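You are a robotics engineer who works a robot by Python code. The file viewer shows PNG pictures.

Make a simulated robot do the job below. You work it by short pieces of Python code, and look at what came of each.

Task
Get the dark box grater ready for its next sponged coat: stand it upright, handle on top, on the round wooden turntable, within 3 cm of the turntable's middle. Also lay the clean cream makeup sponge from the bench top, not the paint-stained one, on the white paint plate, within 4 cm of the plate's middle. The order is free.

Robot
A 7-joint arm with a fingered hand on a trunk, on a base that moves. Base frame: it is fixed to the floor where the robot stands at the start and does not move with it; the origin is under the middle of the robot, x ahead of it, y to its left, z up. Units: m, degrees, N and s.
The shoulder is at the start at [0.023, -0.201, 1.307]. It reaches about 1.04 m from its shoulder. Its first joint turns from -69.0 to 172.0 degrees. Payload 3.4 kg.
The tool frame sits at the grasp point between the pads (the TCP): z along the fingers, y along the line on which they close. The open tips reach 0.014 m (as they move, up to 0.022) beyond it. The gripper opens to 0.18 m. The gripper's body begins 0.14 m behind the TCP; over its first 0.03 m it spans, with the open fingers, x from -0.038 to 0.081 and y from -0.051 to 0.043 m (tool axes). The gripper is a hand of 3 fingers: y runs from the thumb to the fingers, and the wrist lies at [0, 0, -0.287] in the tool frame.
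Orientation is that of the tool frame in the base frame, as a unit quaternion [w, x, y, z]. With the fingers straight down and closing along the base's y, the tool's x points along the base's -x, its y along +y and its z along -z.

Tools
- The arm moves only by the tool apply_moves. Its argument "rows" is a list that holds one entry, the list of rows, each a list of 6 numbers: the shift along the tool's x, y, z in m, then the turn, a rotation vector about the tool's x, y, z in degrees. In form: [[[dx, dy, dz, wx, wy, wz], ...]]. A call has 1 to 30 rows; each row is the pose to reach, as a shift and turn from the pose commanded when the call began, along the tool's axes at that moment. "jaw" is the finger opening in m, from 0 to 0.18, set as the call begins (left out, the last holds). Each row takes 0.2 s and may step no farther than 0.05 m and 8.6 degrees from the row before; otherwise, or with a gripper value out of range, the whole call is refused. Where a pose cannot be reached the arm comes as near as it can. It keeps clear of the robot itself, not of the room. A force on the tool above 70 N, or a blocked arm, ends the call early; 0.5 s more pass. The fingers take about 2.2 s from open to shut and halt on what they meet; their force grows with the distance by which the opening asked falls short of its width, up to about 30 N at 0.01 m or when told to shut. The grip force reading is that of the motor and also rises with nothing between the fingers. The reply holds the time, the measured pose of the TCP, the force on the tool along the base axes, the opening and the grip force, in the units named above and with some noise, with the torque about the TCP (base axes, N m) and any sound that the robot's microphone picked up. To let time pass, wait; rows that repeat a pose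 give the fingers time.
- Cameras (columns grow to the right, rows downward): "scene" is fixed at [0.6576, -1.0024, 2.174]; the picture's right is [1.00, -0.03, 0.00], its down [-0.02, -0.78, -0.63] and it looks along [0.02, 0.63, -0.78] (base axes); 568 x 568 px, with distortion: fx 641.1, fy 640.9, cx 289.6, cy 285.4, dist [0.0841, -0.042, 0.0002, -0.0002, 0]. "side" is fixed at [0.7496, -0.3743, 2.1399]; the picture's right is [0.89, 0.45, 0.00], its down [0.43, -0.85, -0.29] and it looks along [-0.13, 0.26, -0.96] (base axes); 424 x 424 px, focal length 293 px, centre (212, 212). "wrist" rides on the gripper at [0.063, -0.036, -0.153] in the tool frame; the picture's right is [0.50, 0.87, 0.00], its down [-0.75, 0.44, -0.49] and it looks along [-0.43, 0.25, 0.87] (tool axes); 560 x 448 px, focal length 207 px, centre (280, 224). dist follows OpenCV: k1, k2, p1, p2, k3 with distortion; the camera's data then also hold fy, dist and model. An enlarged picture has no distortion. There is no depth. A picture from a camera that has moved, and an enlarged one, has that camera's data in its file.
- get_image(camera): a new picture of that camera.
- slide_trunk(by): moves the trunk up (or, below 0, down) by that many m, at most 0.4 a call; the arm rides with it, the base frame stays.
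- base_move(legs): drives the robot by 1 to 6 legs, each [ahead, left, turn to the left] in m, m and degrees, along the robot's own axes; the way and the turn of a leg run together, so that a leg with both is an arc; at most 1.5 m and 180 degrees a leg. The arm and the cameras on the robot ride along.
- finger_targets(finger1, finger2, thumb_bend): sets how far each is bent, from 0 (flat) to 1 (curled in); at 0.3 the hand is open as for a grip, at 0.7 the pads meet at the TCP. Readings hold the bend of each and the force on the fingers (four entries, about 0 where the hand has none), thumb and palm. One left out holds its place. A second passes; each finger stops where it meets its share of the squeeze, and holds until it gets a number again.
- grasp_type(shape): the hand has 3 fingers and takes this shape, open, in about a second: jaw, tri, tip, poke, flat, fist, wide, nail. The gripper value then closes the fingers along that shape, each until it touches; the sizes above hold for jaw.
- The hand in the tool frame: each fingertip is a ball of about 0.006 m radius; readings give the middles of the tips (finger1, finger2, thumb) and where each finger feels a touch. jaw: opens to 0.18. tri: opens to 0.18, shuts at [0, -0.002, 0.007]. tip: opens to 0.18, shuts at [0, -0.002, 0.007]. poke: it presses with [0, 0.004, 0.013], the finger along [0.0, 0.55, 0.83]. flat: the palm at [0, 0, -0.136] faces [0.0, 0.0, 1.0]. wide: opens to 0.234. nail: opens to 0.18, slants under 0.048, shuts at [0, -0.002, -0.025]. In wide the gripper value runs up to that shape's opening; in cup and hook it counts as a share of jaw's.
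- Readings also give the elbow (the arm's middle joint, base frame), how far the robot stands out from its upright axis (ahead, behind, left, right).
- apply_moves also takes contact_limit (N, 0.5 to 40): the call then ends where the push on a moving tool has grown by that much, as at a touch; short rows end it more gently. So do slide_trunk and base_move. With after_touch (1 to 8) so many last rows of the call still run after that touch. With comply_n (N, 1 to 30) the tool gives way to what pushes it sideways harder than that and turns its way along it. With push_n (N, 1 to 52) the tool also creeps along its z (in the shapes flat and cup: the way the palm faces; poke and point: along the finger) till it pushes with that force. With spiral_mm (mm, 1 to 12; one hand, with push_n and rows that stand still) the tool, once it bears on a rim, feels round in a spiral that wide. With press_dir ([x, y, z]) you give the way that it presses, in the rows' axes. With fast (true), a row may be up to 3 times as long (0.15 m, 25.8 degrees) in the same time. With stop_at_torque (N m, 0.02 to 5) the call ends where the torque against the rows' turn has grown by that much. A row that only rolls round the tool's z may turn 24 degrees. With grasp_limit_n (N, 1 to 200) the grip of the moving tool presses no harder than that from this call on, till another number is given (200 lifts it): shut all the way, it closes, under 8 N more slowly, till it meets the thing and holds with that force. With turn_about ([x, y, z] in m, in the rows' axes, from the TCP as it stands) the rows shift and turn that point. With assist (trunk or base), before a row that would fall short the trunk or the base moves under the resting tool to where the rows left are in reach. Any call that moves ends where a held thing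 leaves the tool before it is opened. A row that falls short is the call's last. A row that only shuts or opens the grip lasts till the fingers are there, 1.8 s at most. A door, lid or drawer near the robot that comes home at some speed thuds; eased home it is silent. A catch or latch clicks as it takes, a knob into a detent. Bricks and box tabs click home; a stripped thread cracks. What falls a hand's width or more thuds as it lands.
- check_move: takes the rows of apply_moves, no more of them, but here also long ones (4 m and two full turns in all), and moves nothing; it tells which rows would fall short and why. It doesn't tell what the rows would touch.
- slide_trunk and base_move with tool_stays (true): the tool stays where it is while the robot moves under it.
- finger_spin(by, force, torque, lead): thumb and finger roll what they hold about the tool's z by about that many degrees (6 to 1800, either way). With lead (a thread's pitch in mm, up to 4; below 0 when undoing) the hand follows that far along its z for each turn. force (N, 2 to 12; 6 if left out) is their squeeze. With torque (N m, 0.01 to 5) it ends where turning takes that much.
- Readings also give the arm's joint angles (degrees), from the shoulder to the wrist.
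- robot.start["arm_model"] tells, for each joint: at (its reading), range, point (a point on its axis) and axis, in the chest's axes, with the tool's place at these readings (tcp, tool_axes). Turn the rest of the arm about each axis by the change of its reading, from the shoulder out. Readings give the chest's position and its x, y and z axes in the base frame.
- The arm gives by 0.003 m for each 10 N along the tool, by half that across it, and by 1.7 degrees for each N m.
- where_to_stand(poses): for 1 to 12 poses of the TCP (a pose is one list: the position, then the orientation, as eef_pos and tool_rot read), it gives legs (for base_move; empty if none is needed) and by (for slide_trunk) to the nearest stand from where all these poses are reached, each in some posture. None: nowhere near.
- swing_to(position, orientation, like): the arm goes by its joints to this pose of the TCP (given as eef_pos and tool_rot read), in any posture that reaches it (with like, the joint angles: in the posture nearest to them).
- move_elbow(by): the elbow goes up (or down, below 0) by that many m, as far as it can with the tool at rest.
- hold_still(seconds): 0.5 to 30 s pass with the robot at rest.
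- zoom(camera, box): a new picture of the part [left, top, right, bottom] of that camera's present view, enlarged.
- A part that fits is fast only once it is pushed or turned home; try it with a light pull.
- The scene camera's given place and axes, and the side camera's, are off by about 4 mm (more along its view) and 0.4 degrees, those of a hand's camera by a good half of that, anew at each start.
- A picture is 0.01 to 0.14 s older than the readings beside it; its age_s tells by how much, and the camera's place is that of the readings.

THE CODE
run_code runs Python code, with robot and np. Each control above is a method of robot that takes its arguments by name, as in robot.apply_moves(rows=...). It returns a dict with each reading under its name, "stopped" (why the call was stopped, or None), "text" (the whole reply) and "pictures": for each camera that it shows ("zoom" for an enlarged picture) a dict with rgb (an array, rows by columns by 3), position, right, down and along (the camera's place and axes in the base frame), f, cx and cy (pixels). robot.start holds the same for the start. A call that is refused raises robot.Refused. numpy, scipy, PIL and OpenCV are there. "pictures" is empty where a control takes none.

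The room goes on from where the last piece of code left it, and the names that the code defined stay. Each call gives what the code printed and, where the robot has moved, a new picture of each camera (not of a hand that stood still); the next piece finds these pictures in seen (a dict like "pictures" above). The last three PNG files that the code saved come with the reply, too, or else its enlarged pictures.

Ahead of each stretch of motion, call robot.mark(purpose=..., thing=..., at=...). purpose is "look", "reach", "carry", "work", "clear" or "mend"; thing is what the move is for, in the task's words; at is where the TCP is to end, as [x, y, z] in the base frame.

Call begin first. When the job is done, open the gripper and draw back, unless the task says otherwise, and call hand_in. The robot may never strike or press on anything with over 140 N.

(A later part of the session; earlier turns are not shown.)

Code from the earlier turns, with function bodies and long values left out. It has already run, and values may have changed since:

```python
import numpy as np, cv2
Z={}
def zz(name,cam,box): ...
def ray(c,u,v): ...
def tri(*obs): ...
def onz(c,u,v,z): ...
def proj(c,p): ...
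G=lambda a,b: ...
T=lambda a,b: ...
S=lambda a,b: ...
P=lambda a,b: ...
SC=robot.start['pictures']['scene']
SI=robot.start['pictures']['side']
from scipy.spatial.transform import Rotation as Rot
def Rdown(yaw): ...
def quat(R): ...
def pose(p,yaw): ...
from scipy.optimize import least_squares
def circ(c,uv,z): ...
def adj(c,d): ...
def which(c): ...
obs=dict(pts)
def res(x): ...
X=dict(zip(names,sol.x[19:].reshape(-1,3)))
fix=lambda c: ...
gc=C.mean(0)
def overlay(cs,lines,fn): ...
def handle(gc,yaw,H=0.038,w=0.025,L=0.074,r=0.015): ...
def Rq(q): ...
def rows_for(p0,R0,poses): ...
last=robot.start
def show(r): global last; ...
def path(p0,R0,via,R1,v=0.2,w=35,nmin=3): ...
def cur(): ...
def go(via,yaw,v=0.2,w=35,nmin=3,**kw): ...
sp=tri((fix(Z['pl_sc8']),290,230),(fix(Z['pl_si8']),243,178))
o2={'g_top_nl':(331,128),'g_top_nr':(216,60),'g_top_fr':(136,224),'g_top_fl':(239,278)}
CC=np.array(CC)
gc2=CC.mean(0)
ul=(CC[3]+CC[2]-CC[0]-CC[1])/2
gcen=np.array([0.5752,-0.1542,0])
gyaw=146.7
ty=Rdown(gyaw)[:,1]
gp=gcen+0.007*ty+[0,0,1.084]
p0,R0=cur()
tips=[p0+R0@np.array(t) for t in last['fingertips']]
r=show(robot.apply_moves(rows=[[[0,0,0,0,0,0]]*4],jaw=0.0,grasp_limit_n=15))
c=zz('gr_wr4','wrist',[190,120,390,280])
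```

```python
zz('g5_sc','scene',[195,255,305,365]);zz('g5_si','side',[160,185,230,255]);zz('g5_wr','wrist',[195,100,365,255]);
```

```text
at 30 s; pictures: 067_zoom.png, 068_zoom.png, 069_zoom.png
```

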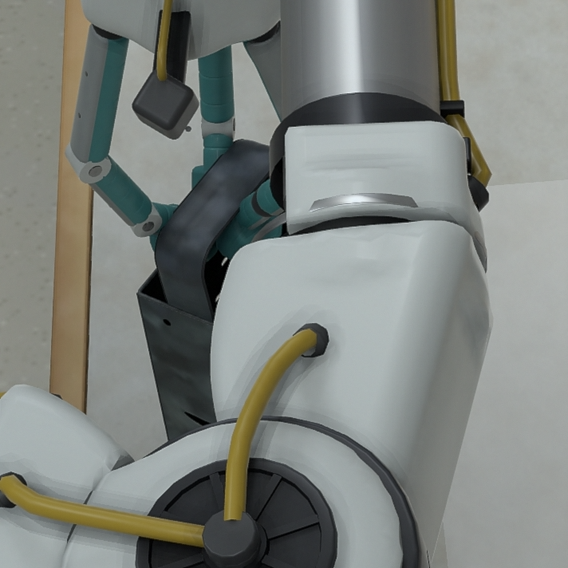

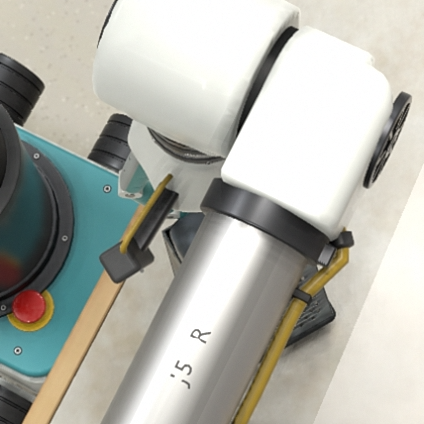

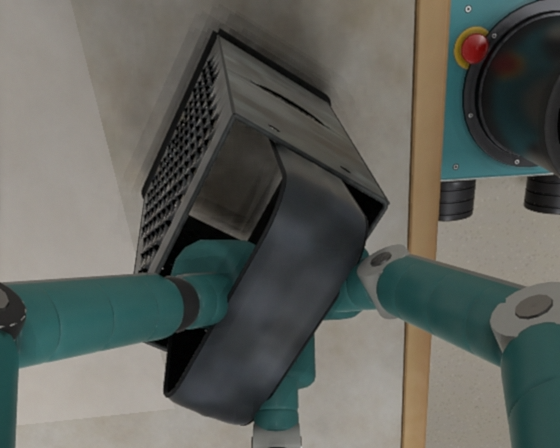

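```python
a=np.radians(56.6);e=np.array([np.cos(a),np.sin(a),0]);n=np.array([np.sin(a),-np.cos(a),0])
Rg0=np.column_stack([n,e,[0,0,1]]);og0=np.array([gc[0],gc[1],0.9015])
for k in ('g_top_nl','g_top_nr','g_top_fr','g_top_fl','g_bot_nl','g_bot_nr','g_hole1','g_hole2'): print(k,Rg0.T@(X[k]-og0))
M={'tnl':[-.0257,-.0375,.1525],'tnr':[.0257,-.0375,.1525],'tfr':[.0257,.0375,.1525],'tfl':[-.0257,.0375,.1525],
   'bnl':[-.033,-.0445,.002],'bnr':[.033,-.0445,.002],'bfr':[.033,.0445,.002],'bfl':[-.033,.0445,.002],'h1':[-.0125,-.038,.141],'h2':[.0125,-.038,.141]}
def fitpose(ob,x0):
    def f(x):
        R=Rot.from_rotvec(x[3:]).as_matrix()@Rg0;r=[]
        for c,k,u,v in ob:
            p=x[:3]+R@np.array(M[k]);o,d=ray(c,u,v);E=(p-o)-d*((p-o)@d);r+=list(E/(0.0005 if which(c)==2 else 0.0015))
        return np.array(r)
    s=least_squares(f,x0,x_scale=0.01,loss='soft_l1');R=Rot.from_rotvec(s.x[3:]).as_matrix()@Rg0
    return s.x[:3],R,np.sqrt(np.mean(s.fun**2))
w=Z['g5_wr']
ob5=[(w,'tnl',389,204),(w,'tnr',234,114),(w,'bnr',218,29),(w,'bnl',331,99),(w,'bfr',141,194),(w,'h1',346,169),(w,'h2',275,128),(fix(Z['g5_sc']),'tnl',137,293),(fix(Z['g5_sc']),'h1',166,322),(fix(Z['g5_si']),'bfr',335,316)]
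def report(og,Rg):
    p0,R0=cur()
    print('base centre',og,'up',Rg[:,2],'tilt',np.degrees(np.arccos(Rg[2,2])),'yaw',np.degrees(np.arctan2(Rg[1,1],Rg[0,1])))
    print('corner z',[round(float((og+Rg@np.array(M[k]))[2]-0.002),4) for k in('bnl','bnr','bfr','bfl')])
    print('in tool: base',R0.T@(og-p0),'handle top',R0.T@(og+Rg@[0,0,0.189]-p0),'up',R0.T@Rg[:,2])
def model_lines(og,Rg):
    L=[[og+Rg@np.array(M[k]) for k in ks] for ks in (['tnl','tnr','tfr','tfl','tnl'],['bnl','bnr','bfr','bfl','bnl'])]
    H=handle(np.array([0,0,0.1525]),90,H=0.037,w=0.0245,L=0.072,r=0.016)
    return L+[[og+Rg@p for p in l] for l in H]
og,Rg,rms=fitpose(ob5,np.r_[og0,0,0,0]);print(rms);report(og,Rg)
overlay([w,fix(Z['g5_sc']),fix(Z['g5_si'])],model_lines(og,Rg),'ov.png')
```

```text
g_top_nl [-0.0256 -0.0381  0.1527]
g_top_nr [ 0.0255 -0.0369  0.1521]
g_top_fr [0.0263 0.0368 0.1545]
g_top_fl [-0.0262  0.0383  0.1517]
g_bot_nl [-0.0328 -0.0438  0.0013]
g_bot_nr [ 0.033  -0.0443  0.0017]
g_hole1 [-0.0129 -0.0378  0.1401]
g_hole2 [ 0.0121 -0.0379  0.1403]
0.9374260705829109
base centre [ 0.5906 -0.1673  0.912 ] up [-0.0951  0.0692  0.9931] tilt 6.755073561100943 yaw 57.142003922772396
corner z [0.9084, 0.9162, 0.9156, 0.9078]
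in tool: base [ 0.002  -0.0264  0.1703] handle top [ 0.0015 -0.0044 -0.0174] up [-0.003   0.1167 -0.9932]
at 30 s; pictures: ov.png
```

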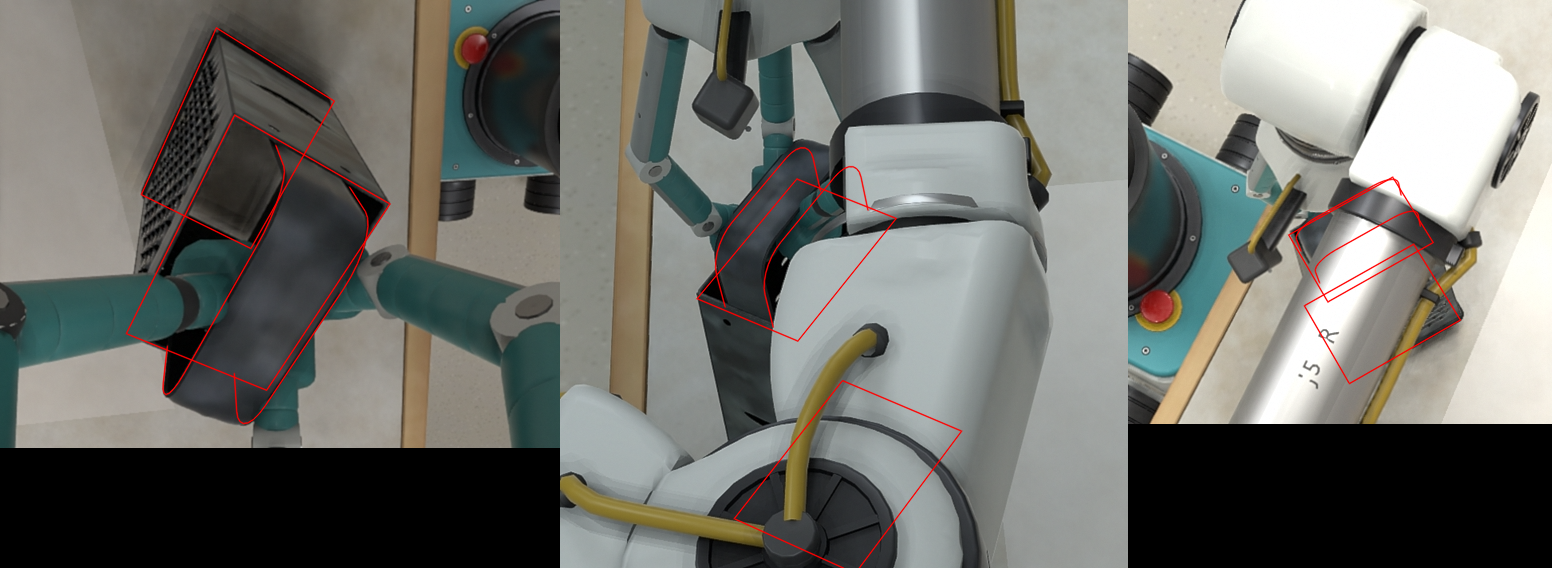

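```python
print('shelf',tri((SC,459,118),(SI,391,177)),'bottle',tri((SC,476,57),(SI,410,156)), 'cupsmall',tri((SC,269,205),(SI,256,153)))
def upright(Rg):
    v=np.cross(Rg[:,2],[0,0,1]);s=np.linalg.norm(v);return Rot.from_rotvec(v/s*np.arcsin(s)).as_matrix()
p0,R0=cur();og_t=R0.T@(og-p0);Rg_t=R0.T@Rg
R1=upright(Rg)@R0
ttc=np.array([0.856,0.427,0.929]);place=ttc-R1@og_t;print('place',place)
robot.mark(purpose='carry',thing='dark box grater',at=[float(x) for x in place])
r=go([p0+[0.002,0,0.035],p0+[0.015,0.005,0.08]],R1,v=0.10)
zz('g6_sc','scene',[185,215,335,365]);zz('g6_wr','wrist',[195,100,365,255]);
```

```text
shelf (array([1.0957, 0.2402, 1.2428]), [0.0063, 0.0063]) bottle (array([1.0718, 0.2065, 1.4161]), [0.0089, 0.0089]) cupsmall (array([0.6377, 0.2957, 0.9223]), [0.0, 0.0])
place [0.8515 0.4318 1.1012]
stopped None
time_s 32.5
eef_pos [0.5858, -0.1444, 1.1637]
tool_rot [-0.025, -0.475, 0.878, 0.052]
wrist_force [0.6, 0.7, -0.4]
torque [0.01, 0.03, 0.0]
gripper_width 0.0046
finger_force 16.0
bend [0.71, 0.71, 0.68]
finger forces [0.1, 0.0, 0.0, 0.0, 0.0, 0.0]
fingertips [[0.0036, 0.0007, 0.0065], [-0.0045, -0.0001, 0.0055], [-0.0004, -0.0069, 0.0049]]
joint angles [101.2, 32.2, -79.6, 112.3, -69.9, 98.2, 116.8]
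elbow [0.5956, -0.5057, 1.3676]
robot x, y, heading [0.2357, -0.1299, 0.3]
at 33 s; pictures: scene, wrist, side, 071_zoom.png, 072_zoom.png
```

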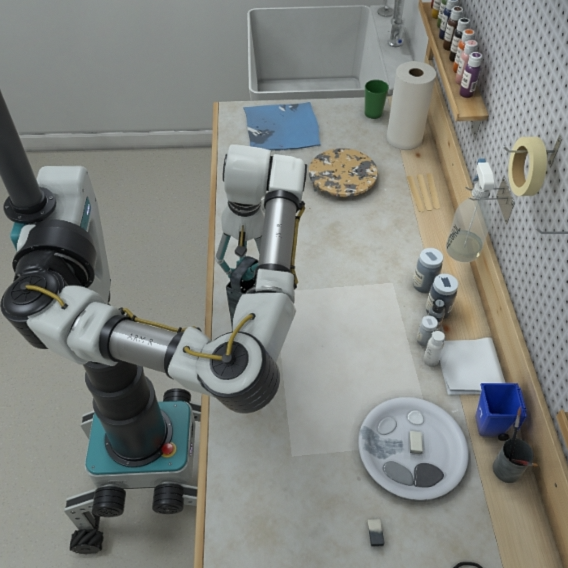

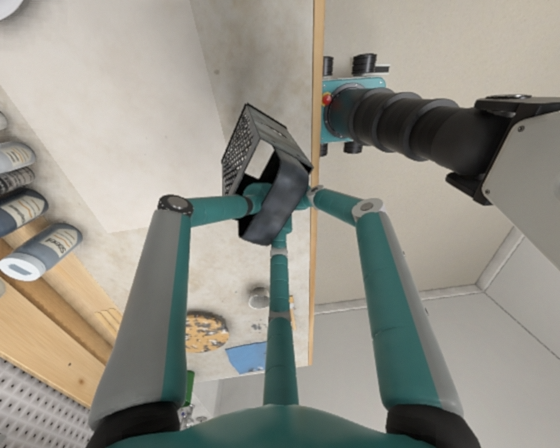

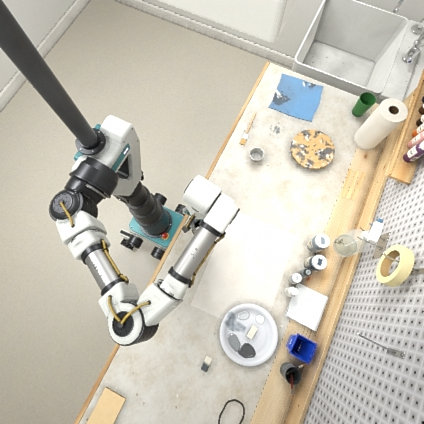

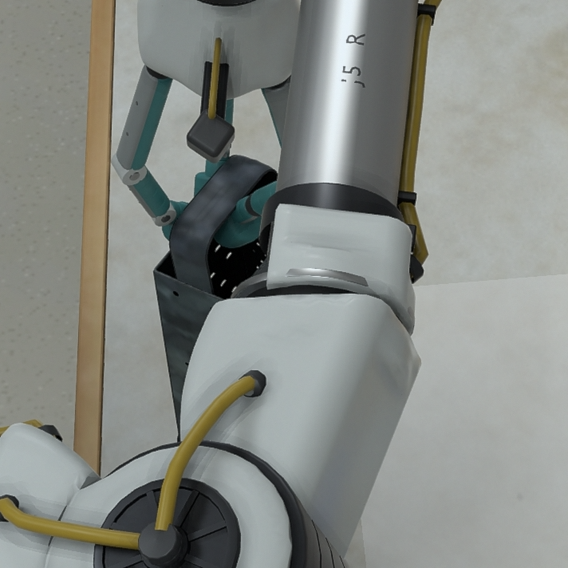

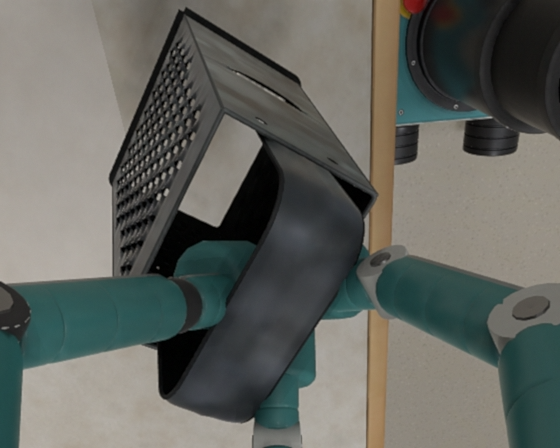

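```python
w=Z['g6_wr']
ob6=[(w,'tnl',377,195),(w,'tnr',221,108),(w,'bnr',184,8),(w,'bnl',301,82),(w,'bfr',109,179),(w,'h1',333,161),(w,'h2',261,121),(fix(Z['g6_sc']),'tnl',153,270),(fix(Z['g6_sc']),'h1',176,294)]
og,Rg,rms=fitpose(ob6,np.r_[og+[0,0,0.08],0,0,0]);print(rms);report(og,Rg)
overlay([w,fix(Z['g6_sc'])],model_lines(og,Rg),'ov.png')
```

```text
1.0231929690064276
base centre [ 0.6045 -0.1604  0.9915] up [-0.0738  0.0488  0.9961] tilt 5.077228192801619 yaw 56.77093196142685
corner z [0.9886, 0.9945, 0.9944, 0.9886]
in tool: base [ 0.0041 -0.0441  0.1682] handle top [ 0.003  -0.0058 -0.0169] up [-0.0059  0.2025 -0.9793]
at 33 s; pictures: ov.png
```

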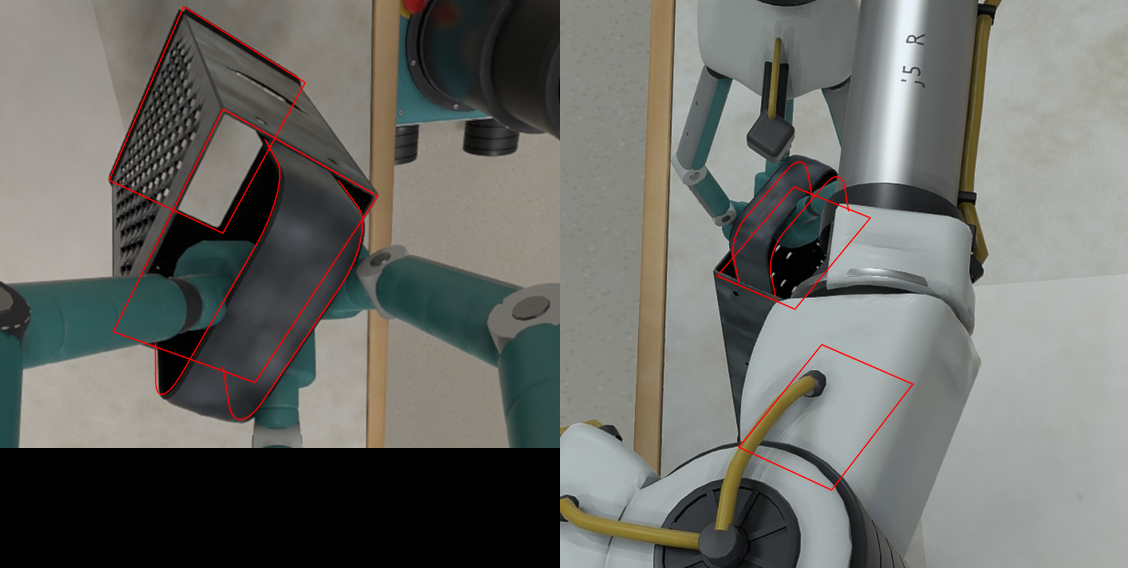

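```python
r=show(robot.base_move(legs=[[-0.015,0.59,0]]))
zz('g7_sc','scene',[195,60,395,260]);zz('g7_wr','wrist',[195,90,365,245]);
```

```text
stopped None
time_s 36.1
eef_pos [0.5696, 0.4231, 1.1622]
tool_rot [-0.024, -0.47, 0.881, 0.053]
wrist_force [-0.2, -0.9, -1.2]
torque [0.05, 0.0, 0.01]
gripper_width 0.0046
finger_force 14.8
bend [0.71, 0.71, 0.68]
finger forces [0.1, 0.0, 0.0, 0.0, 0.0, 0.1]
fingertips [[0.0036, 0.0007, 0.0065], [-0.0045, -0.0001, 0.0055], [-0.0004, -0.0069, 0.0049]]
joint angles [101.1, 32.7, -79.5, 112.5, -69.9, 98.2, 116.6]
elbow [0.5759, 0.0612, 1.3658]
robot x, y, heading [0.2198, 0.4446, -0.4]
at 36 s; pictures: scene, wrist, side, 075_zoom.png, 076_zoom.png
```

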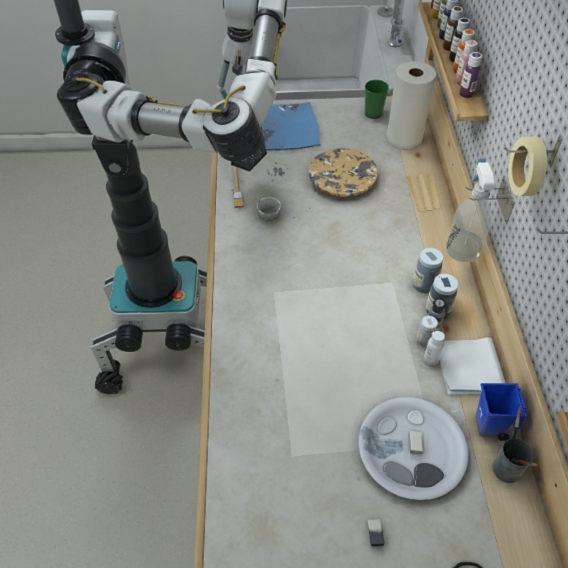

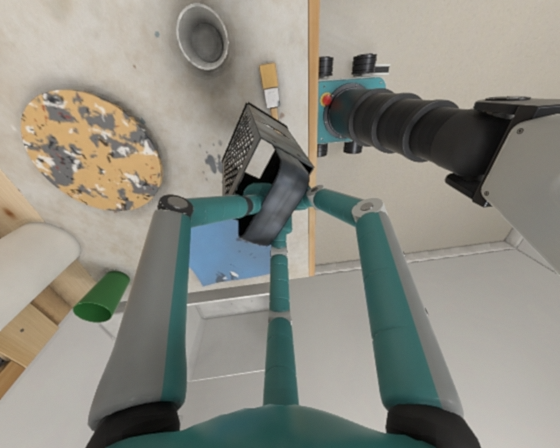

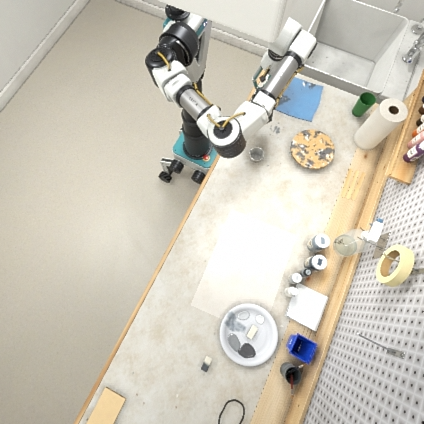

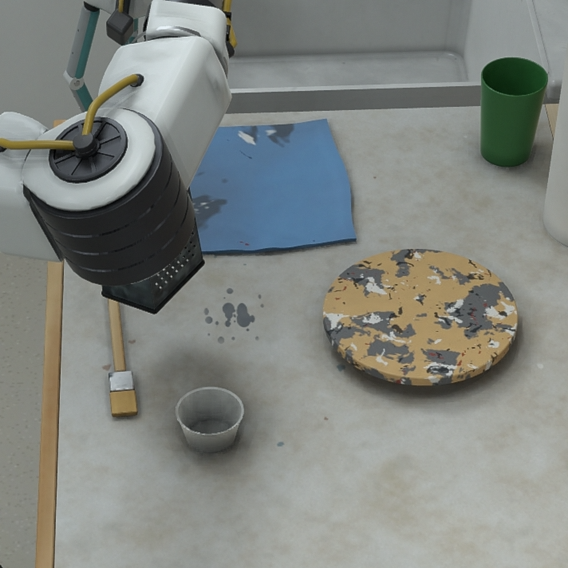

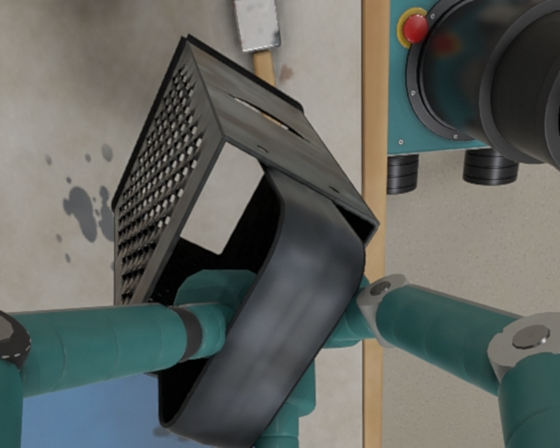

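```python
zz('sh_sc','scene',[380,0,520,140]);zz('sh_si','side',[334,100,424,190]);zz('tt_wr','wrist',[0,75,185,223]);
w=Z['g7_wr']
ob7=[(w,'tnl',379,224),(w,'tnr',223,136),(w,'bnr',186,35),(w,'bnl',303,108),(w,'bfr',112,207),(w,'h1',335,190),(w,'h2',263,149),(fix(Z['g7_sc']),'bnl',101,295),(fix(Z['g7_sc']),'bnr',155,314),(fix(Z['g7_sc']),'bfr',205,264)]
og,Rg,rms=fitpose(ob7,np.r_[og+[-0.015,0.57,0],0,0,0]);print(rms);report(og,Rg)
og_w,Rg_w,rms=fitpose(ob7[:7],np.r_[og,0,0,0]);print(rms);report(og_w,Rg_w)
```

```text
1.2880666844489383
base centre [0.5875 0.407  0.9924] up [-0.0649  0.0494  0.9967] tilt 4.677464800654651 yaw 56.56903949620817
corner z [0.9899, 0.9953, 0.9948, 0.9894]
in tool: base [ 0.0047 -0.0433  0.1659] handle top [ 0.0023 -0.0062 -0.0194] up [-0.0123  0.1964 -0.9805]
0.8686291319133655
base centre [0.5882 0.4078 0.9877] up [-0.0734  0.0526  0.9959] tilt 5.180699480130244 yaw 56.50341757551239
corner z [0.9848, 0.9908, 0.9905, 0.9845]
in tool: base [ 0.0037 -0.0441  0.1705] handle top [ 0.0017 -0.0053 -0.0144] up [-0.0103  0.2051 -0.9787]
at 36 s; pictures: 078_zoom.png, 079_zoom.png, 080_zoom.png
```

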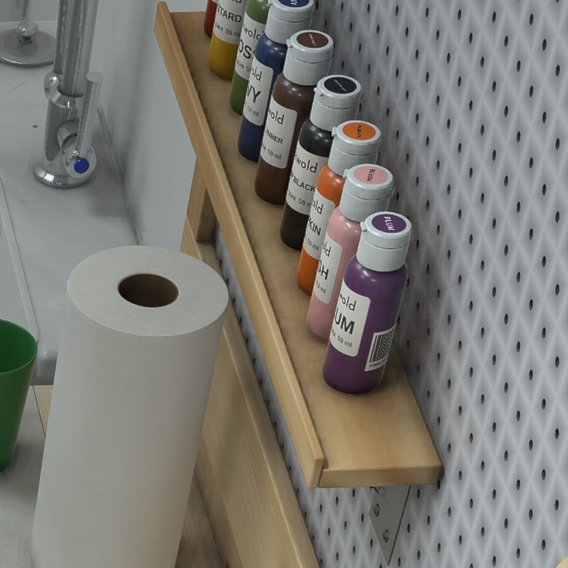

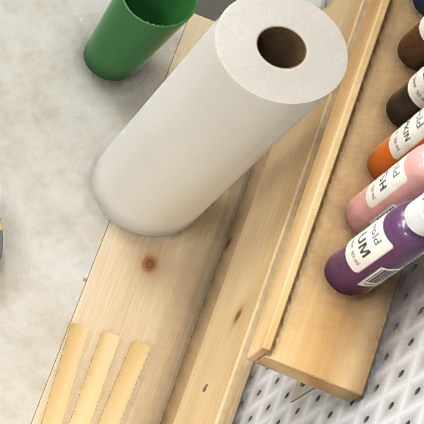

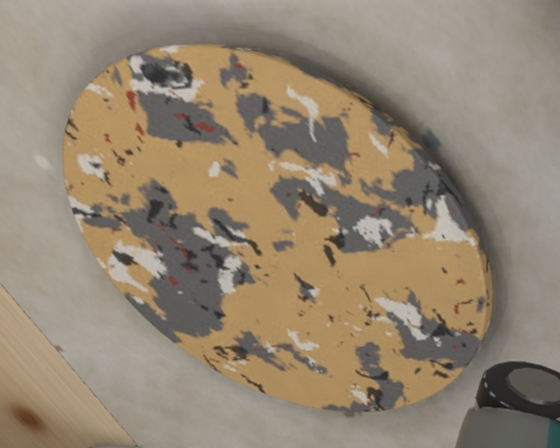

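```python
print('shelf corner',tri((fix(Z['sh_sc']),309,487),(fix(Z['sh_si']),249,358)),tri((fix(Z['sh_sc']),441,466),(fix(Z['sh_si']),361,397)))
print('towel',tri((fix(Z['sh_sc']),149,290),(fix(Z['sh_si']),282,47)))
w=Z['tt_wr']
for k,uv in {'t1':(165,73),'t2':(374,229),'t3':(174,281),'t4':(184,120),'spot1':(42,161)}.items():
    print(k,tri(*[(fix(a),b,d) for a,b,d in obs[k][:2]],(w,*uv)),X[k])
tt_w=[(63,155),(85,85),(140,50),(200,46),(290,66),(380,120),(450,200),(485,290),(470,360),(400,408),(330,409),(230,378),(140,313),(85,238)]
for z in (0.925,0.93): print(circ(w,tt_w,z))
p0,R0=cur();og_t=R0.T@((og+og_w)/2-p0);Rg_t=R0.T@Rg
Ru=upright(Rg)@R0
for dyaw in (0,-30,-50):
    R1=Rot.from_euler('z',dyaw,degrees=True).as_matrix()@Ru
    place=ttc-R1@og_t
    print(dyaw,place,'wrist',place-0.287*R1[:,2],robot.check_move(rows=[rows_for(p0,R0,[(place+[0,0,0.04],R1),(place,R1)])])['text'])
```

```text
shelf corner (array([1.0866, 0.241 , 1.2329]), [0.001, 0.001]) (array([1.1585, 0.2368, 1.2487]), [0.0008, 0.0008])
towel (array([1.0645, 0.6003, 1.1302]), [0.0005, 0.0005])
t1 (array([0.8668, 0.3344, 0.9349]), [0.001, 0.0015, 0.0015]) [0.8677 0.3376 0.9317]
t2 (array([0.806 , 0.4114, 0.9357]), [0.0003, 0.0017, 0.0015]) [0.8069 0.4165 0.9308]
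t3 (array([0.9229, 0.4294, 0.9342]), [0.0002, 0.0013, 0.0012]) [0.9238 0.4331 0.9308]
t4 (array([0.8624, 0.3525, 0.941 ]), [0.0023, 0.0015, 0.0014]) [0.8631 0.3604 0.9309]
spot1 (array([0.975 , 0.3684, 0.9046]), [0.0001, 0.0012, 0.0011]) [0.9758 0.3718 0.9018]
(array([0.8618, 0.4231, 0.1003]), np.float64(0.0012))
(array([0.8581, 0.422 , 0.099 ]), np.float64(0.0012))
0 [0.849  0.4342 1.1026] wrist [0.8938 0.3998 1.384 ] every row is in reach
fingertips at the last pose, as now bent (base frame): [[0.846, 0.434, 1.097], [0.85, 0.441, 1.098], [0.854, 0.434, 1.097]]
-30 [0.8535 0.4367 1.1026] wrist [0.8752 0.3846 1.384 ] every row is in reach
fingertips at the last pose, as now bent (base frame): [[0.849, 0.439, 1.097], [0.857, 0.442, 1.098], [0.856, 0.434, 1.097]]
-50 [0.857  0.437  1.1026] wrist [0.8595 0.3806 1.384 ] every row is in reach
fingertips at the last pose, as now bent (base frame): [[0.853, 0.441, 1.097], [0.861, 0.441, 1.098], [0.858, 0.434, 1.097]]
at 36 s; pictures: scene, wrist, side
```

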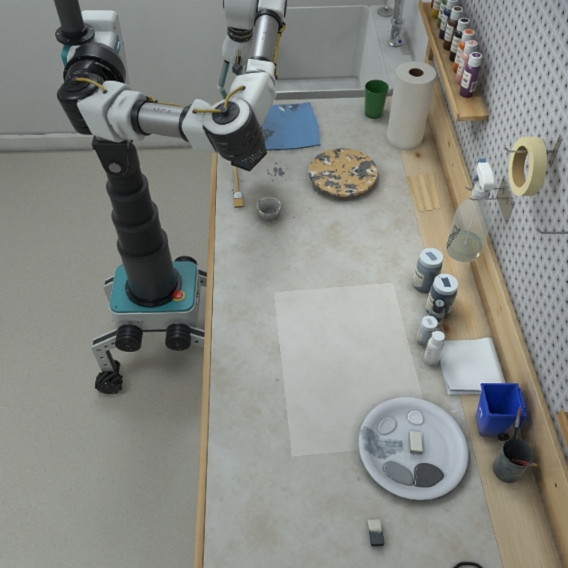

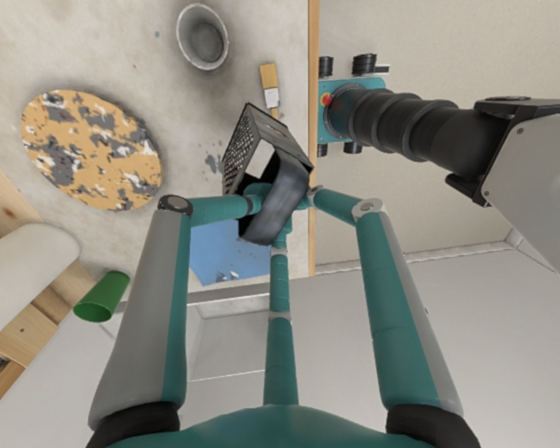

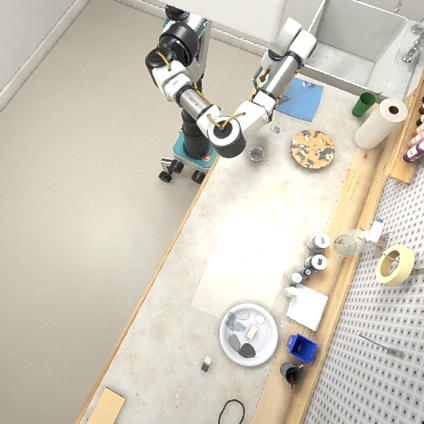

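```python
ttc=np.array([0.857,0.423,0.931])
R1=Rot.from_euler('z',-30,degrees=True).as_matrix()@Ru
place=ttc-R1@og_t
robot.mark(purpose='carry',thing='dark box grater',at=[float(x) for x in place])
r=go([[0.72,0.428,1.163],[place[0]-0.02,place[1],1.15],place+[0,0,0.02]],R1,v=0.18)
zz('g8_sc','scene',[280,70,410,200]);zz('g8_si','side',[270,100,360,190]);zz('g8_wr','wrist',[180,75,380,235]);
```

```text
stopped None
time_s 39.8
eef_pos [0.8548, 0.4354, 1.1248]
tool_rot [-0.015, -0.228, 0.969, 0.095]
wrist_force [-0.8, 0.1, -1.0]
torque [0.02, 0.01, -0.01]
gripper_width 0.0046
finger_force 15.6
bend [0.71, 0.71, 0.68]
finger forces [0.0, 0.0, 0.1, 0.0, 0.1, 0.0]
fingertips [[0.0036, 0.0007, 0.0065], [-0.0045, -0.0001, 0.0055], [-0.0004, -0.0069, 0.0049]]
joint angles [97.0, 19.0, -85.0, 56.9, -78.5, 95.9, 102.8]
elbow [0.6133, 0.1479, 1.3434]
robot x, y, heading [0.2198, 0.445, -0.4]
at 40 s; pictures: scene, wrist, side, 086_zoom.png, 087_zoom.png, 088_zoom.png
```

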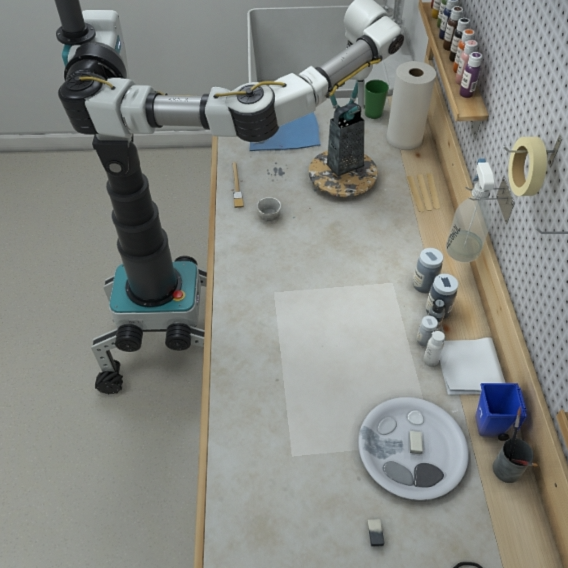

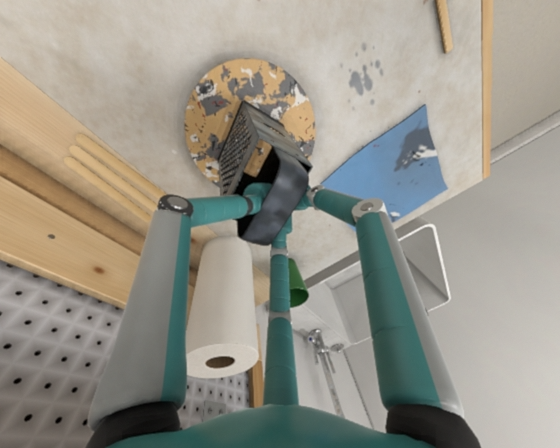

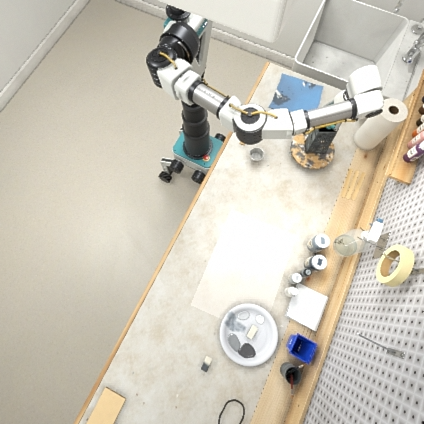

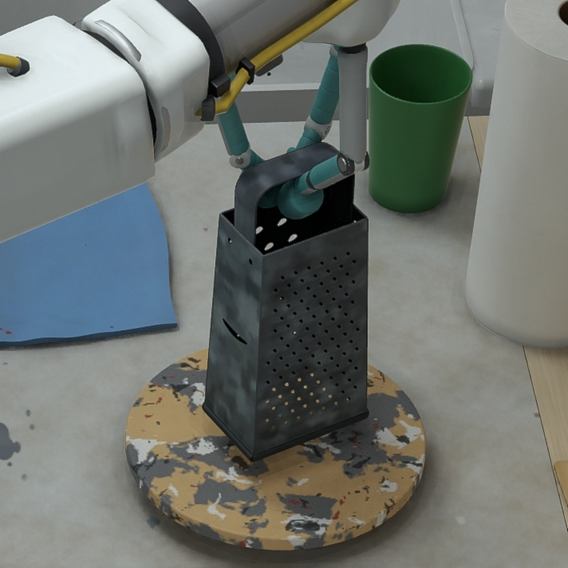

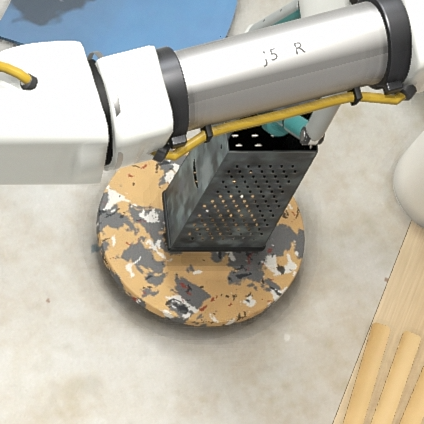

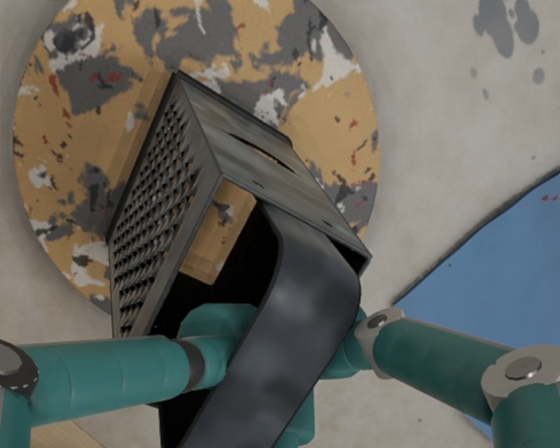

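```python
w=Z['g8_wr'];A=fix(Z['g8_sc']);B=fix(Z['g8_si'])
ob8=[(w,'tnl',372,256),(w,'tnr',221,173),(w,'bnr',177,69),(w,'bnl',293,142),(w,'bfr',106,240),(w,'h1',329,225),(w,'h2',259,185),
(A,'tnl',219,212),(A,'tnr',263,256),(A,'tfr',369,219),(A,'bnl',202,406),(A,'bnr',253,461),(A,'bfr',369,413),
(B,'tnr',229,151),(B,'tfr',317,151),(B,'bnr',167,251),(B,'bfr',264,250)]
x0=np.r_[ttc+[0,0,0.02],0,0,np.radians(-30)]
for o in (ob8,ob8[:7],ob8[7:]):
    a,b,rms=fitpose(o,x0);print(rms);report(a,b)
og,Rg,rms=fitpose(ob8,x0)
```

```text
0.9137161866222965
base centre [0.8605 0.4192 0.9552] up [-0.0221  0.0354  0.9991] tilt 2.3935207673457004 yaw 26.998299004547253
corner z [0.9537, 0.9564, 0.9567, 0.954]
in tool: base [ 0.0045 -0.0491  0.1632] handle top [ 0.0026 -0.0053 -0.0207] up [-0.0102  0.2316 -0.9728]
0.6618238856122282
base centre [0.8614 0.42   0.9501] up [-0.0266  0.0401  0.9988] tilt 2.7579471996177656 yaw 26.741700406687947
corner z [0.9483, 0.9515, 0.952, 0.9488]
in tool: base [ 0.0034 -0.0498  0.1682] handle top [ 0.0019 -0.0049 -0.0154] up [-0.0082  0.2376 -0.9713]
0.3823468966198768
base centre [0.86   0.4209 0.9548] up [-0.0262  0.0351  0.999 ] tilt 2.5116472903754214 yaw 27.00726450742533
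corner z [0.953, 0.9559, 0.9565, 0.9537]
in tool: base [ 0.0042 -0.0474  0.164 ] handle top [ 0.003  -0.0034 -0.0198] up [-0.0064  0.2331 -0.9724]
at 40 s; pictures: none, as the robot has not moved
```

```python
p0,R0=cur();og_t=R0.T@(og-p0)
R1=upright(Rg)@R0
place=np.array([0.857,0.425,0.931])-R1@og_t;print(place)
rv=Rot.from_matrix(R0.T@R1).as_rotvec()
zs=[1.122,1.118,1.114,1.111,1.108,1.106]+list(np.arange(1.1045,1.0955,-0.0012))
poses=[]
for i,z in enumerate(zs):
    a=min(1,(i+1)/4);poses.append((np.r_[p0[:2]+(place[:2]-p0[:2])*a,z],R0@Rot.from_rotvec(rv*a).as_matrix()))
r=show(robot.apply_moves(rows=[rows_for(p0,R0,poses)],contact_limit=2.0))
zz('g9_sc','scene',[280,70,410,200]);zz('g9_si','side',[270,100,360,190]);zz('g9_wr','wrist',[180,75,380,235]);
```

```text
[0.8551 0.4352 1.1012]
stopped stopped in row 14: the held thing left the tool; the commanded pose is now the measured one
time_s 42.9
eef_pos [0.8553, 0.4351, 1.1014]
tool_rot [-0.025, -0.225, 0.967, 0.117]
wrist_force [-0.4, 0.0, 0.2]
torque [0.04, -0.01, 0.02]
gripper_width 0.0047
finger_force 15.3
bend [0.71, 0.71, 0.68]
finger forces [0.1, 0.0, 0.0, 0.0, 0.0, 0.0]
fingertips [[0.0036, 0.0007, 0.0065], [-0.0045, -0.0001, 0.0055], [-0.0004, -0.0069, 0.0049]]
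joint angles [94.1, 19.6, -84.7, 56.0, -77.7, 94.2, 101.3]
elbow [0.6159, 0.1409, 1.3254]
robot x, y, heading [0.2198, 0.445, -0.4]
at 43 s; pictures: scene, wrist, side, 091_zoom.png, 092_zoom.png, 093_zoom.png
```

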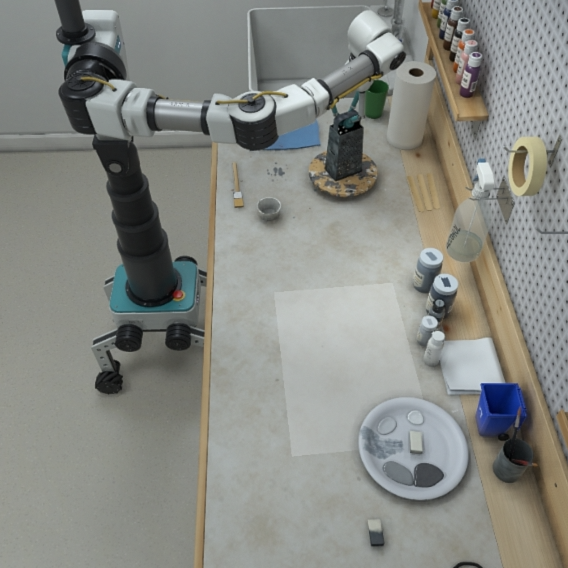

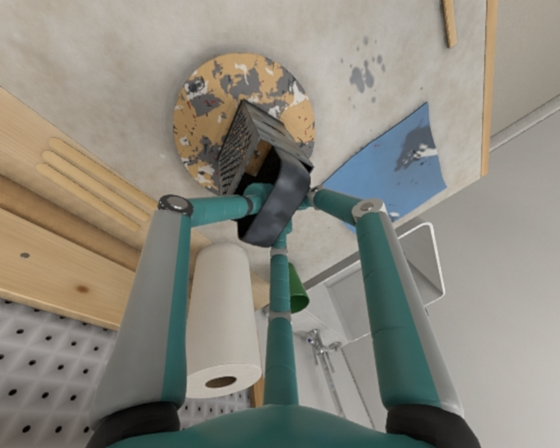

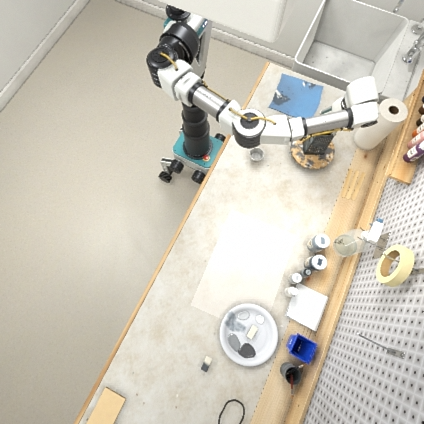

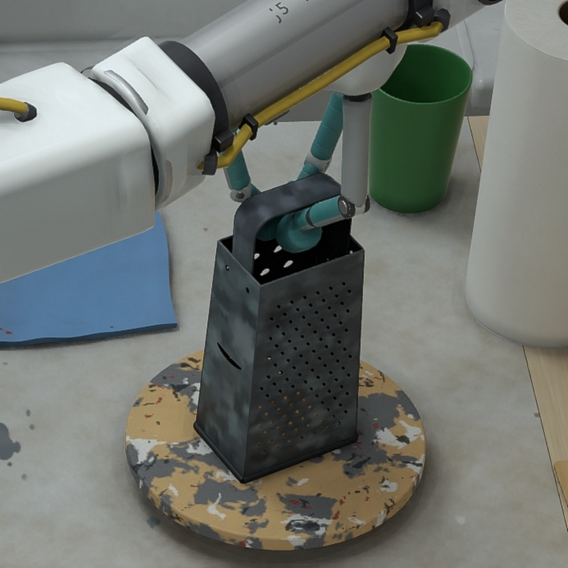

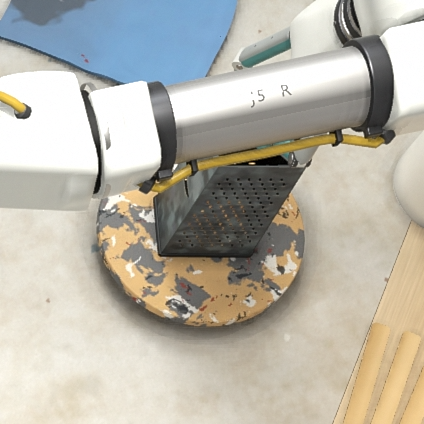

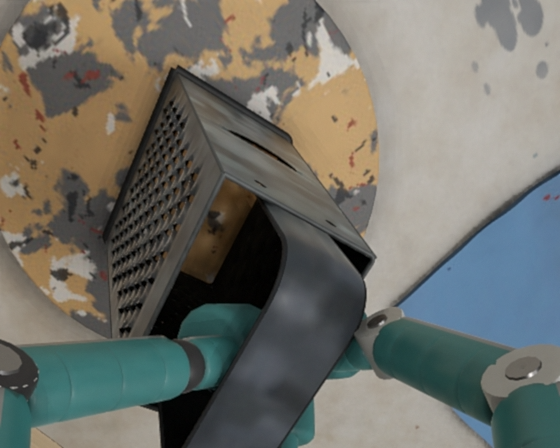

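```python
w=Z['g9_wr'];A=fix(Z['g9_sc']);B=fix(Z['g9_si'])
ob9=[(w,'tnl',375,257),(w,'tnr',224,175),(w,'bnr',175,66),(w,'bnl',291,136),(w,'bfr',103,237),(w,'h1',331,225),(w,'h2',261,185),
(A,'tnl',217,240),(A,'tnr',261,285),(A,'tfr',365,249),(A,'bnl',193,426),(A,'bnr',243,483),(A,'bfr',358,437),
(B,'tnr',218,167),(B,'tfr',305,167),(B,'bnr',157,257),(B,'bfr',252,257)]
for o in (ob9[7:],ob9[:7],ob9):
    og,Rg,rms=fitpose(o,x0);print(rms);report(og,Rg)
p0,R0=cur()
for rr in (0.007,0.02,0.026,0.033,0.041):
    print(rr,[Rg.T@(p0+R0@np.array(t)-og) for t in ([0,-rr,0.0075],[0.866*rr,0.5*rr,0.0075])])
```

```text
0.3454515334707101
base centre [0.8548 0.4228 0.9354] up [0.002  0.0015 1.    ] tilt 0.1464740840699211 yaw 27.17480766745942
corner z [0.9355, 0.9355, 0.9353, 0.9352]
in tool: base [ 0.0066 -0.05    0.1587] handle top [ 0.0053 -0.005  -0.0249] up [-0.0068  0.238  -0.9712]
0.8749628828518546
base centre [0.8567 0.4243 0.9275] up [0.0008 0.0141 0.9999] tilt 0.8086165797426509 yaw 26.657472703389978
corner z [0.9274, 0.9282, 0.9276, 0.9268]
in tool: base [ 0.0042 -0.0513  0.1665] handle top [ 0.0021 -0.0042 -0.0165] up [-0.0112  0.2494 -0.9683]
1.0160261226633966
base centre [0.856  0.4233 0.9326] up [0.0049 0.0091 0.9999] tilt 0.591232362368139 yaw 26.950884078180028
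corner z [0.9328, 0.9332, 0.9324, 0.932]
in tool: base [ 0.0053 -0.0507  0.1614] handle top [ 0.0029 -0.0047 -0.0219] up [-0.0127  0.2434 -0.9699]
0.007 [array([-0.0048,  0.0033,  0.1599]), array([-0.0151, -0.0026,  0.1624])]
0.02 [array([0.0078, 0.0032, 0.1567]), array([-0.0216, -0.0138,  0.1638])]
0.026 [array([0.0136, 0.0031, 0.1553]), array([-0.0246, -0.019 ,  0.1645])]
0.033 [array([0.0204, 0.0031, 0.1536]), array([-0.028 , -0.025 ,  0.1653])]
0.041 [array([0.0281, 0.003 , 0.1516]), array([-0.032 , -0.0319,  0.1661])]
at 43 s; pictures: none, as the robot has not moved
```

```python
p0,R0=cur();nn=Rg[:,0].copy();nn[2]=0
endp=np.array([0.66,0.39,1.21]);Rend=Rdown(117)
up=[(p0-nn*s+[0,0,dz],R0) for s,dz in ((0.0015,0.006),(0.0015,0.012),(0.001,0.019),(0,0.03),(0,0.046),(0,0.064))]
pa=up[-1][0]
# blend on from the rise without stopping
ts=np.arange(1,10)/9;P1=pa+[0,0,0.05];P2=endp+[0.10,0.02,0]
rv=Rot.from_matrix(R0.T@Rend).as_rotvec();back=[]
for t in ts:
    u=t+t*t-t**3
    back.append(((1-u)**3*pa+3*u*(1-u)**2*P1+3*u*u*(1-u)*P2+u**3*endp,R0@Rot.from_rotvec(rv*(3*t*t-2*t**3)).as_matrix()))
rows=rows_for(p0,R0,up+back)
print(np.round(np.linalg.norm(np.diff(np.array(rows)[:,:3],axis=0),axis=1),3))
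chk=robot.check_move(rows=[rows]);print(chk['text'])
if 'every row is in reach' in chk['text']:
    robot.mark(purpose='clear',thing='dark box grater',at=[float(x) for x in endp])
    r=show(robot.apply_moves(rows=[[[0,0,0,0,0,0]]],jaw=0.028))
    zz('g10_sc','scene',[300,85,390,175]);zz('g10_wr','wrist',[180,90,380,250]);
```

```text
[0.006 0.007 0.011 0.016 0.018 0.016 0.019 0.026 0.032 0.036 0.035 0.029
 0.02  0.007]
every row is in reach
fingertips at the last pose, as now bent (base frame): [[0.656, 0.388, 1.202], [0.663, 0.392, 1.203], [0.663, 0.384, 1.204]]
stopped None
time_s 43.8
eef_pos [0.8554, 0.4351, 1.1015]
tool_rot [-0.025, -0.225, 0.967, 0.117]
wrist_force [0.6, 0.5, -0.5]
torque [-0.01, 0.04, -0.04]
gripper_width 0.0288
finger_force 0.0
bend [0.64, 0.64, 0.63]
finger forces [0.0, 0.0, 0.0, 0.0, 0.0, 0.0]
fingertips [[0.018, 0.0104, 0.0068], [-0.0164, 0.0109, 0.0068], [0.0004, -0.0198, 0.0073]]
joint angles [94.1, 19.6, -84.7, 56.0, -77.7, 94.2, 101.3]
elbow [0.6159, 0.1409, 1.3254]
robot x, y, heading [0.2198, 0.445, -0.4]
at 44 s; pictures: scene, wrist, side, 097_zoom.png, 098_zoom.png
```

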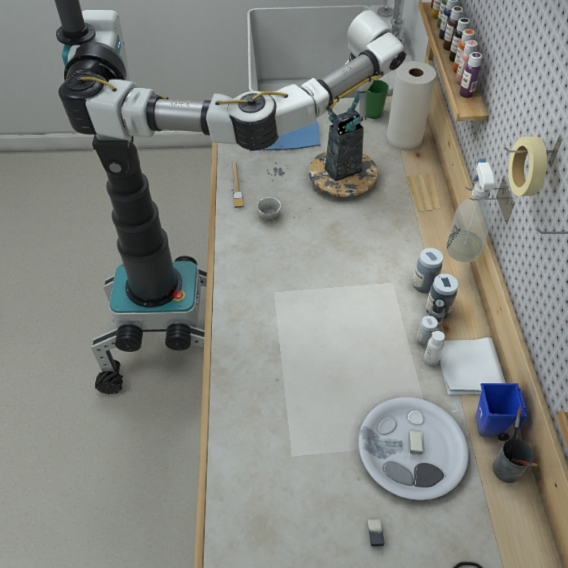

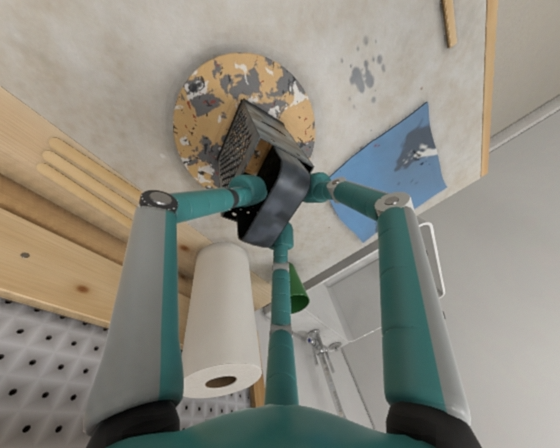

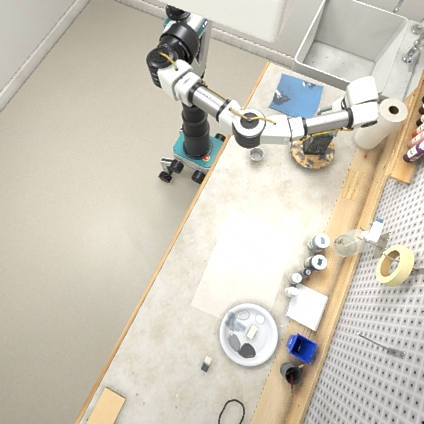

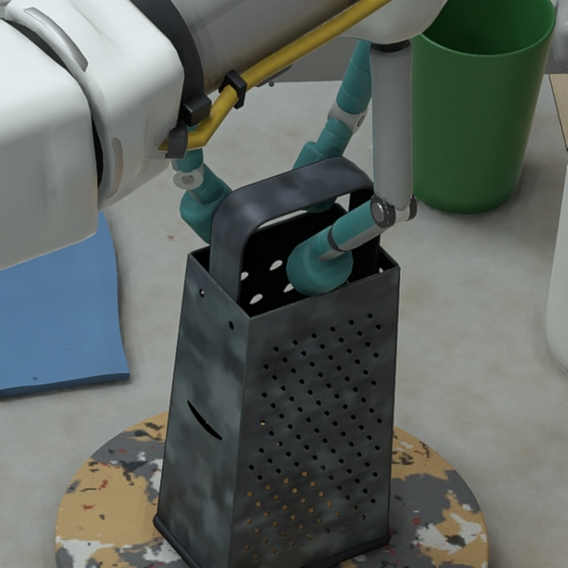

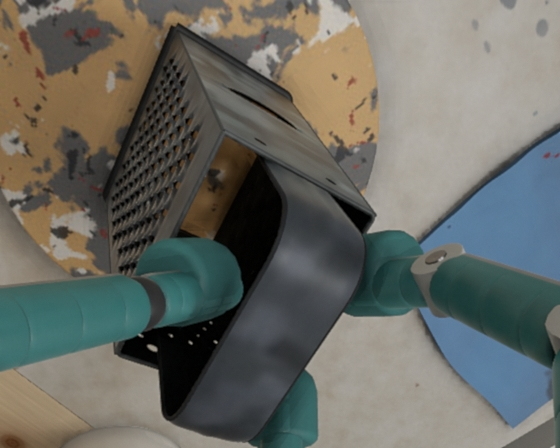

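```python
r=show(robot.apply_moves(rows=[rows],jaw=0.09));print(r['text'])
zz('f_sc','scene',[280,90,400,210]);zz('f_si','side',[270,100,360,190]);zz('f_pl','scene',[345,385,485,525]);
```

```text
stopped None
time_s 47.6
eef_pos [0.6596, 0.388, 1.2096]
tool_rot [0.001, -0.234, 0.972, -0.001]
wrist_force [0.0, -0.2, 0.7]
torque [0.01, 0.02, 0.02]
gripper_width 0.0893
finger_force 0.2
bend [0.5, 0.5, 0.5]
finger forces [0.0, 0.0, 0.0, 0.1, 0.0, 0.0]
fingertips [[0.0441, 0.025, 0.0076], [-0.0435, 0.0247, 0.0068], [-0.0002, -0.05, 0.0064]]
joint angles [109.5, 33.1, -84.8, 99.5, -71.9, 102.4, 131.7]
elbow [0.5642, 0.0607, 1.413]
robot x, y, heading [0.2198, 0.445, -0.4]
time_s: 47.6
eef_pos: [0.6596, 0.388, 1.2096]
tool_rot: [0.001, -0.234, 0.972, -0.001]
wrist_force: [0.0, -0.2, 0.7]
torque: [0.01, 0.02, 0.02]
gripper_width: 0.0893
finger_force: 0.2
shape: jaw
bend: [0.5, 0.5, 0.5]
finger forces: [0.0, 0.0, 0.0, 0.1, 0.0, 0.0]
fingertips: [[0.0441, 0.025, 0.0076], [-0.0435, 0.0247, 0.0068], [-0.0002, -0.05, 0.0064]]
joint angles: [109.5, 33.1, -84.8, 99.5, -71.9, 102.4, 131.7]
elbow: [0.5642, 0.0607, 1.413]
joints allow a turn about the tool's z of: [40.0, -300.0]
trunk travel left (down, up): [-0.406, 0.137]
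robot x, y, heading: [0.2198, 0.445, -0.4]
stands out: [0.55, 0.279, 0.265, 0.461]
chest position: [0.2281, 0.4421, 1.3001]
chest axes: [[0.9999, -0.0051, -0.0159], [0.0052, 1.0, 0.0033], [0.0159, -0.0033, 0.9999]]
at 48 s; pictures: scene, wrist, side, 101_zoom.png, 102_zoom.png, 103_zoom.png
```

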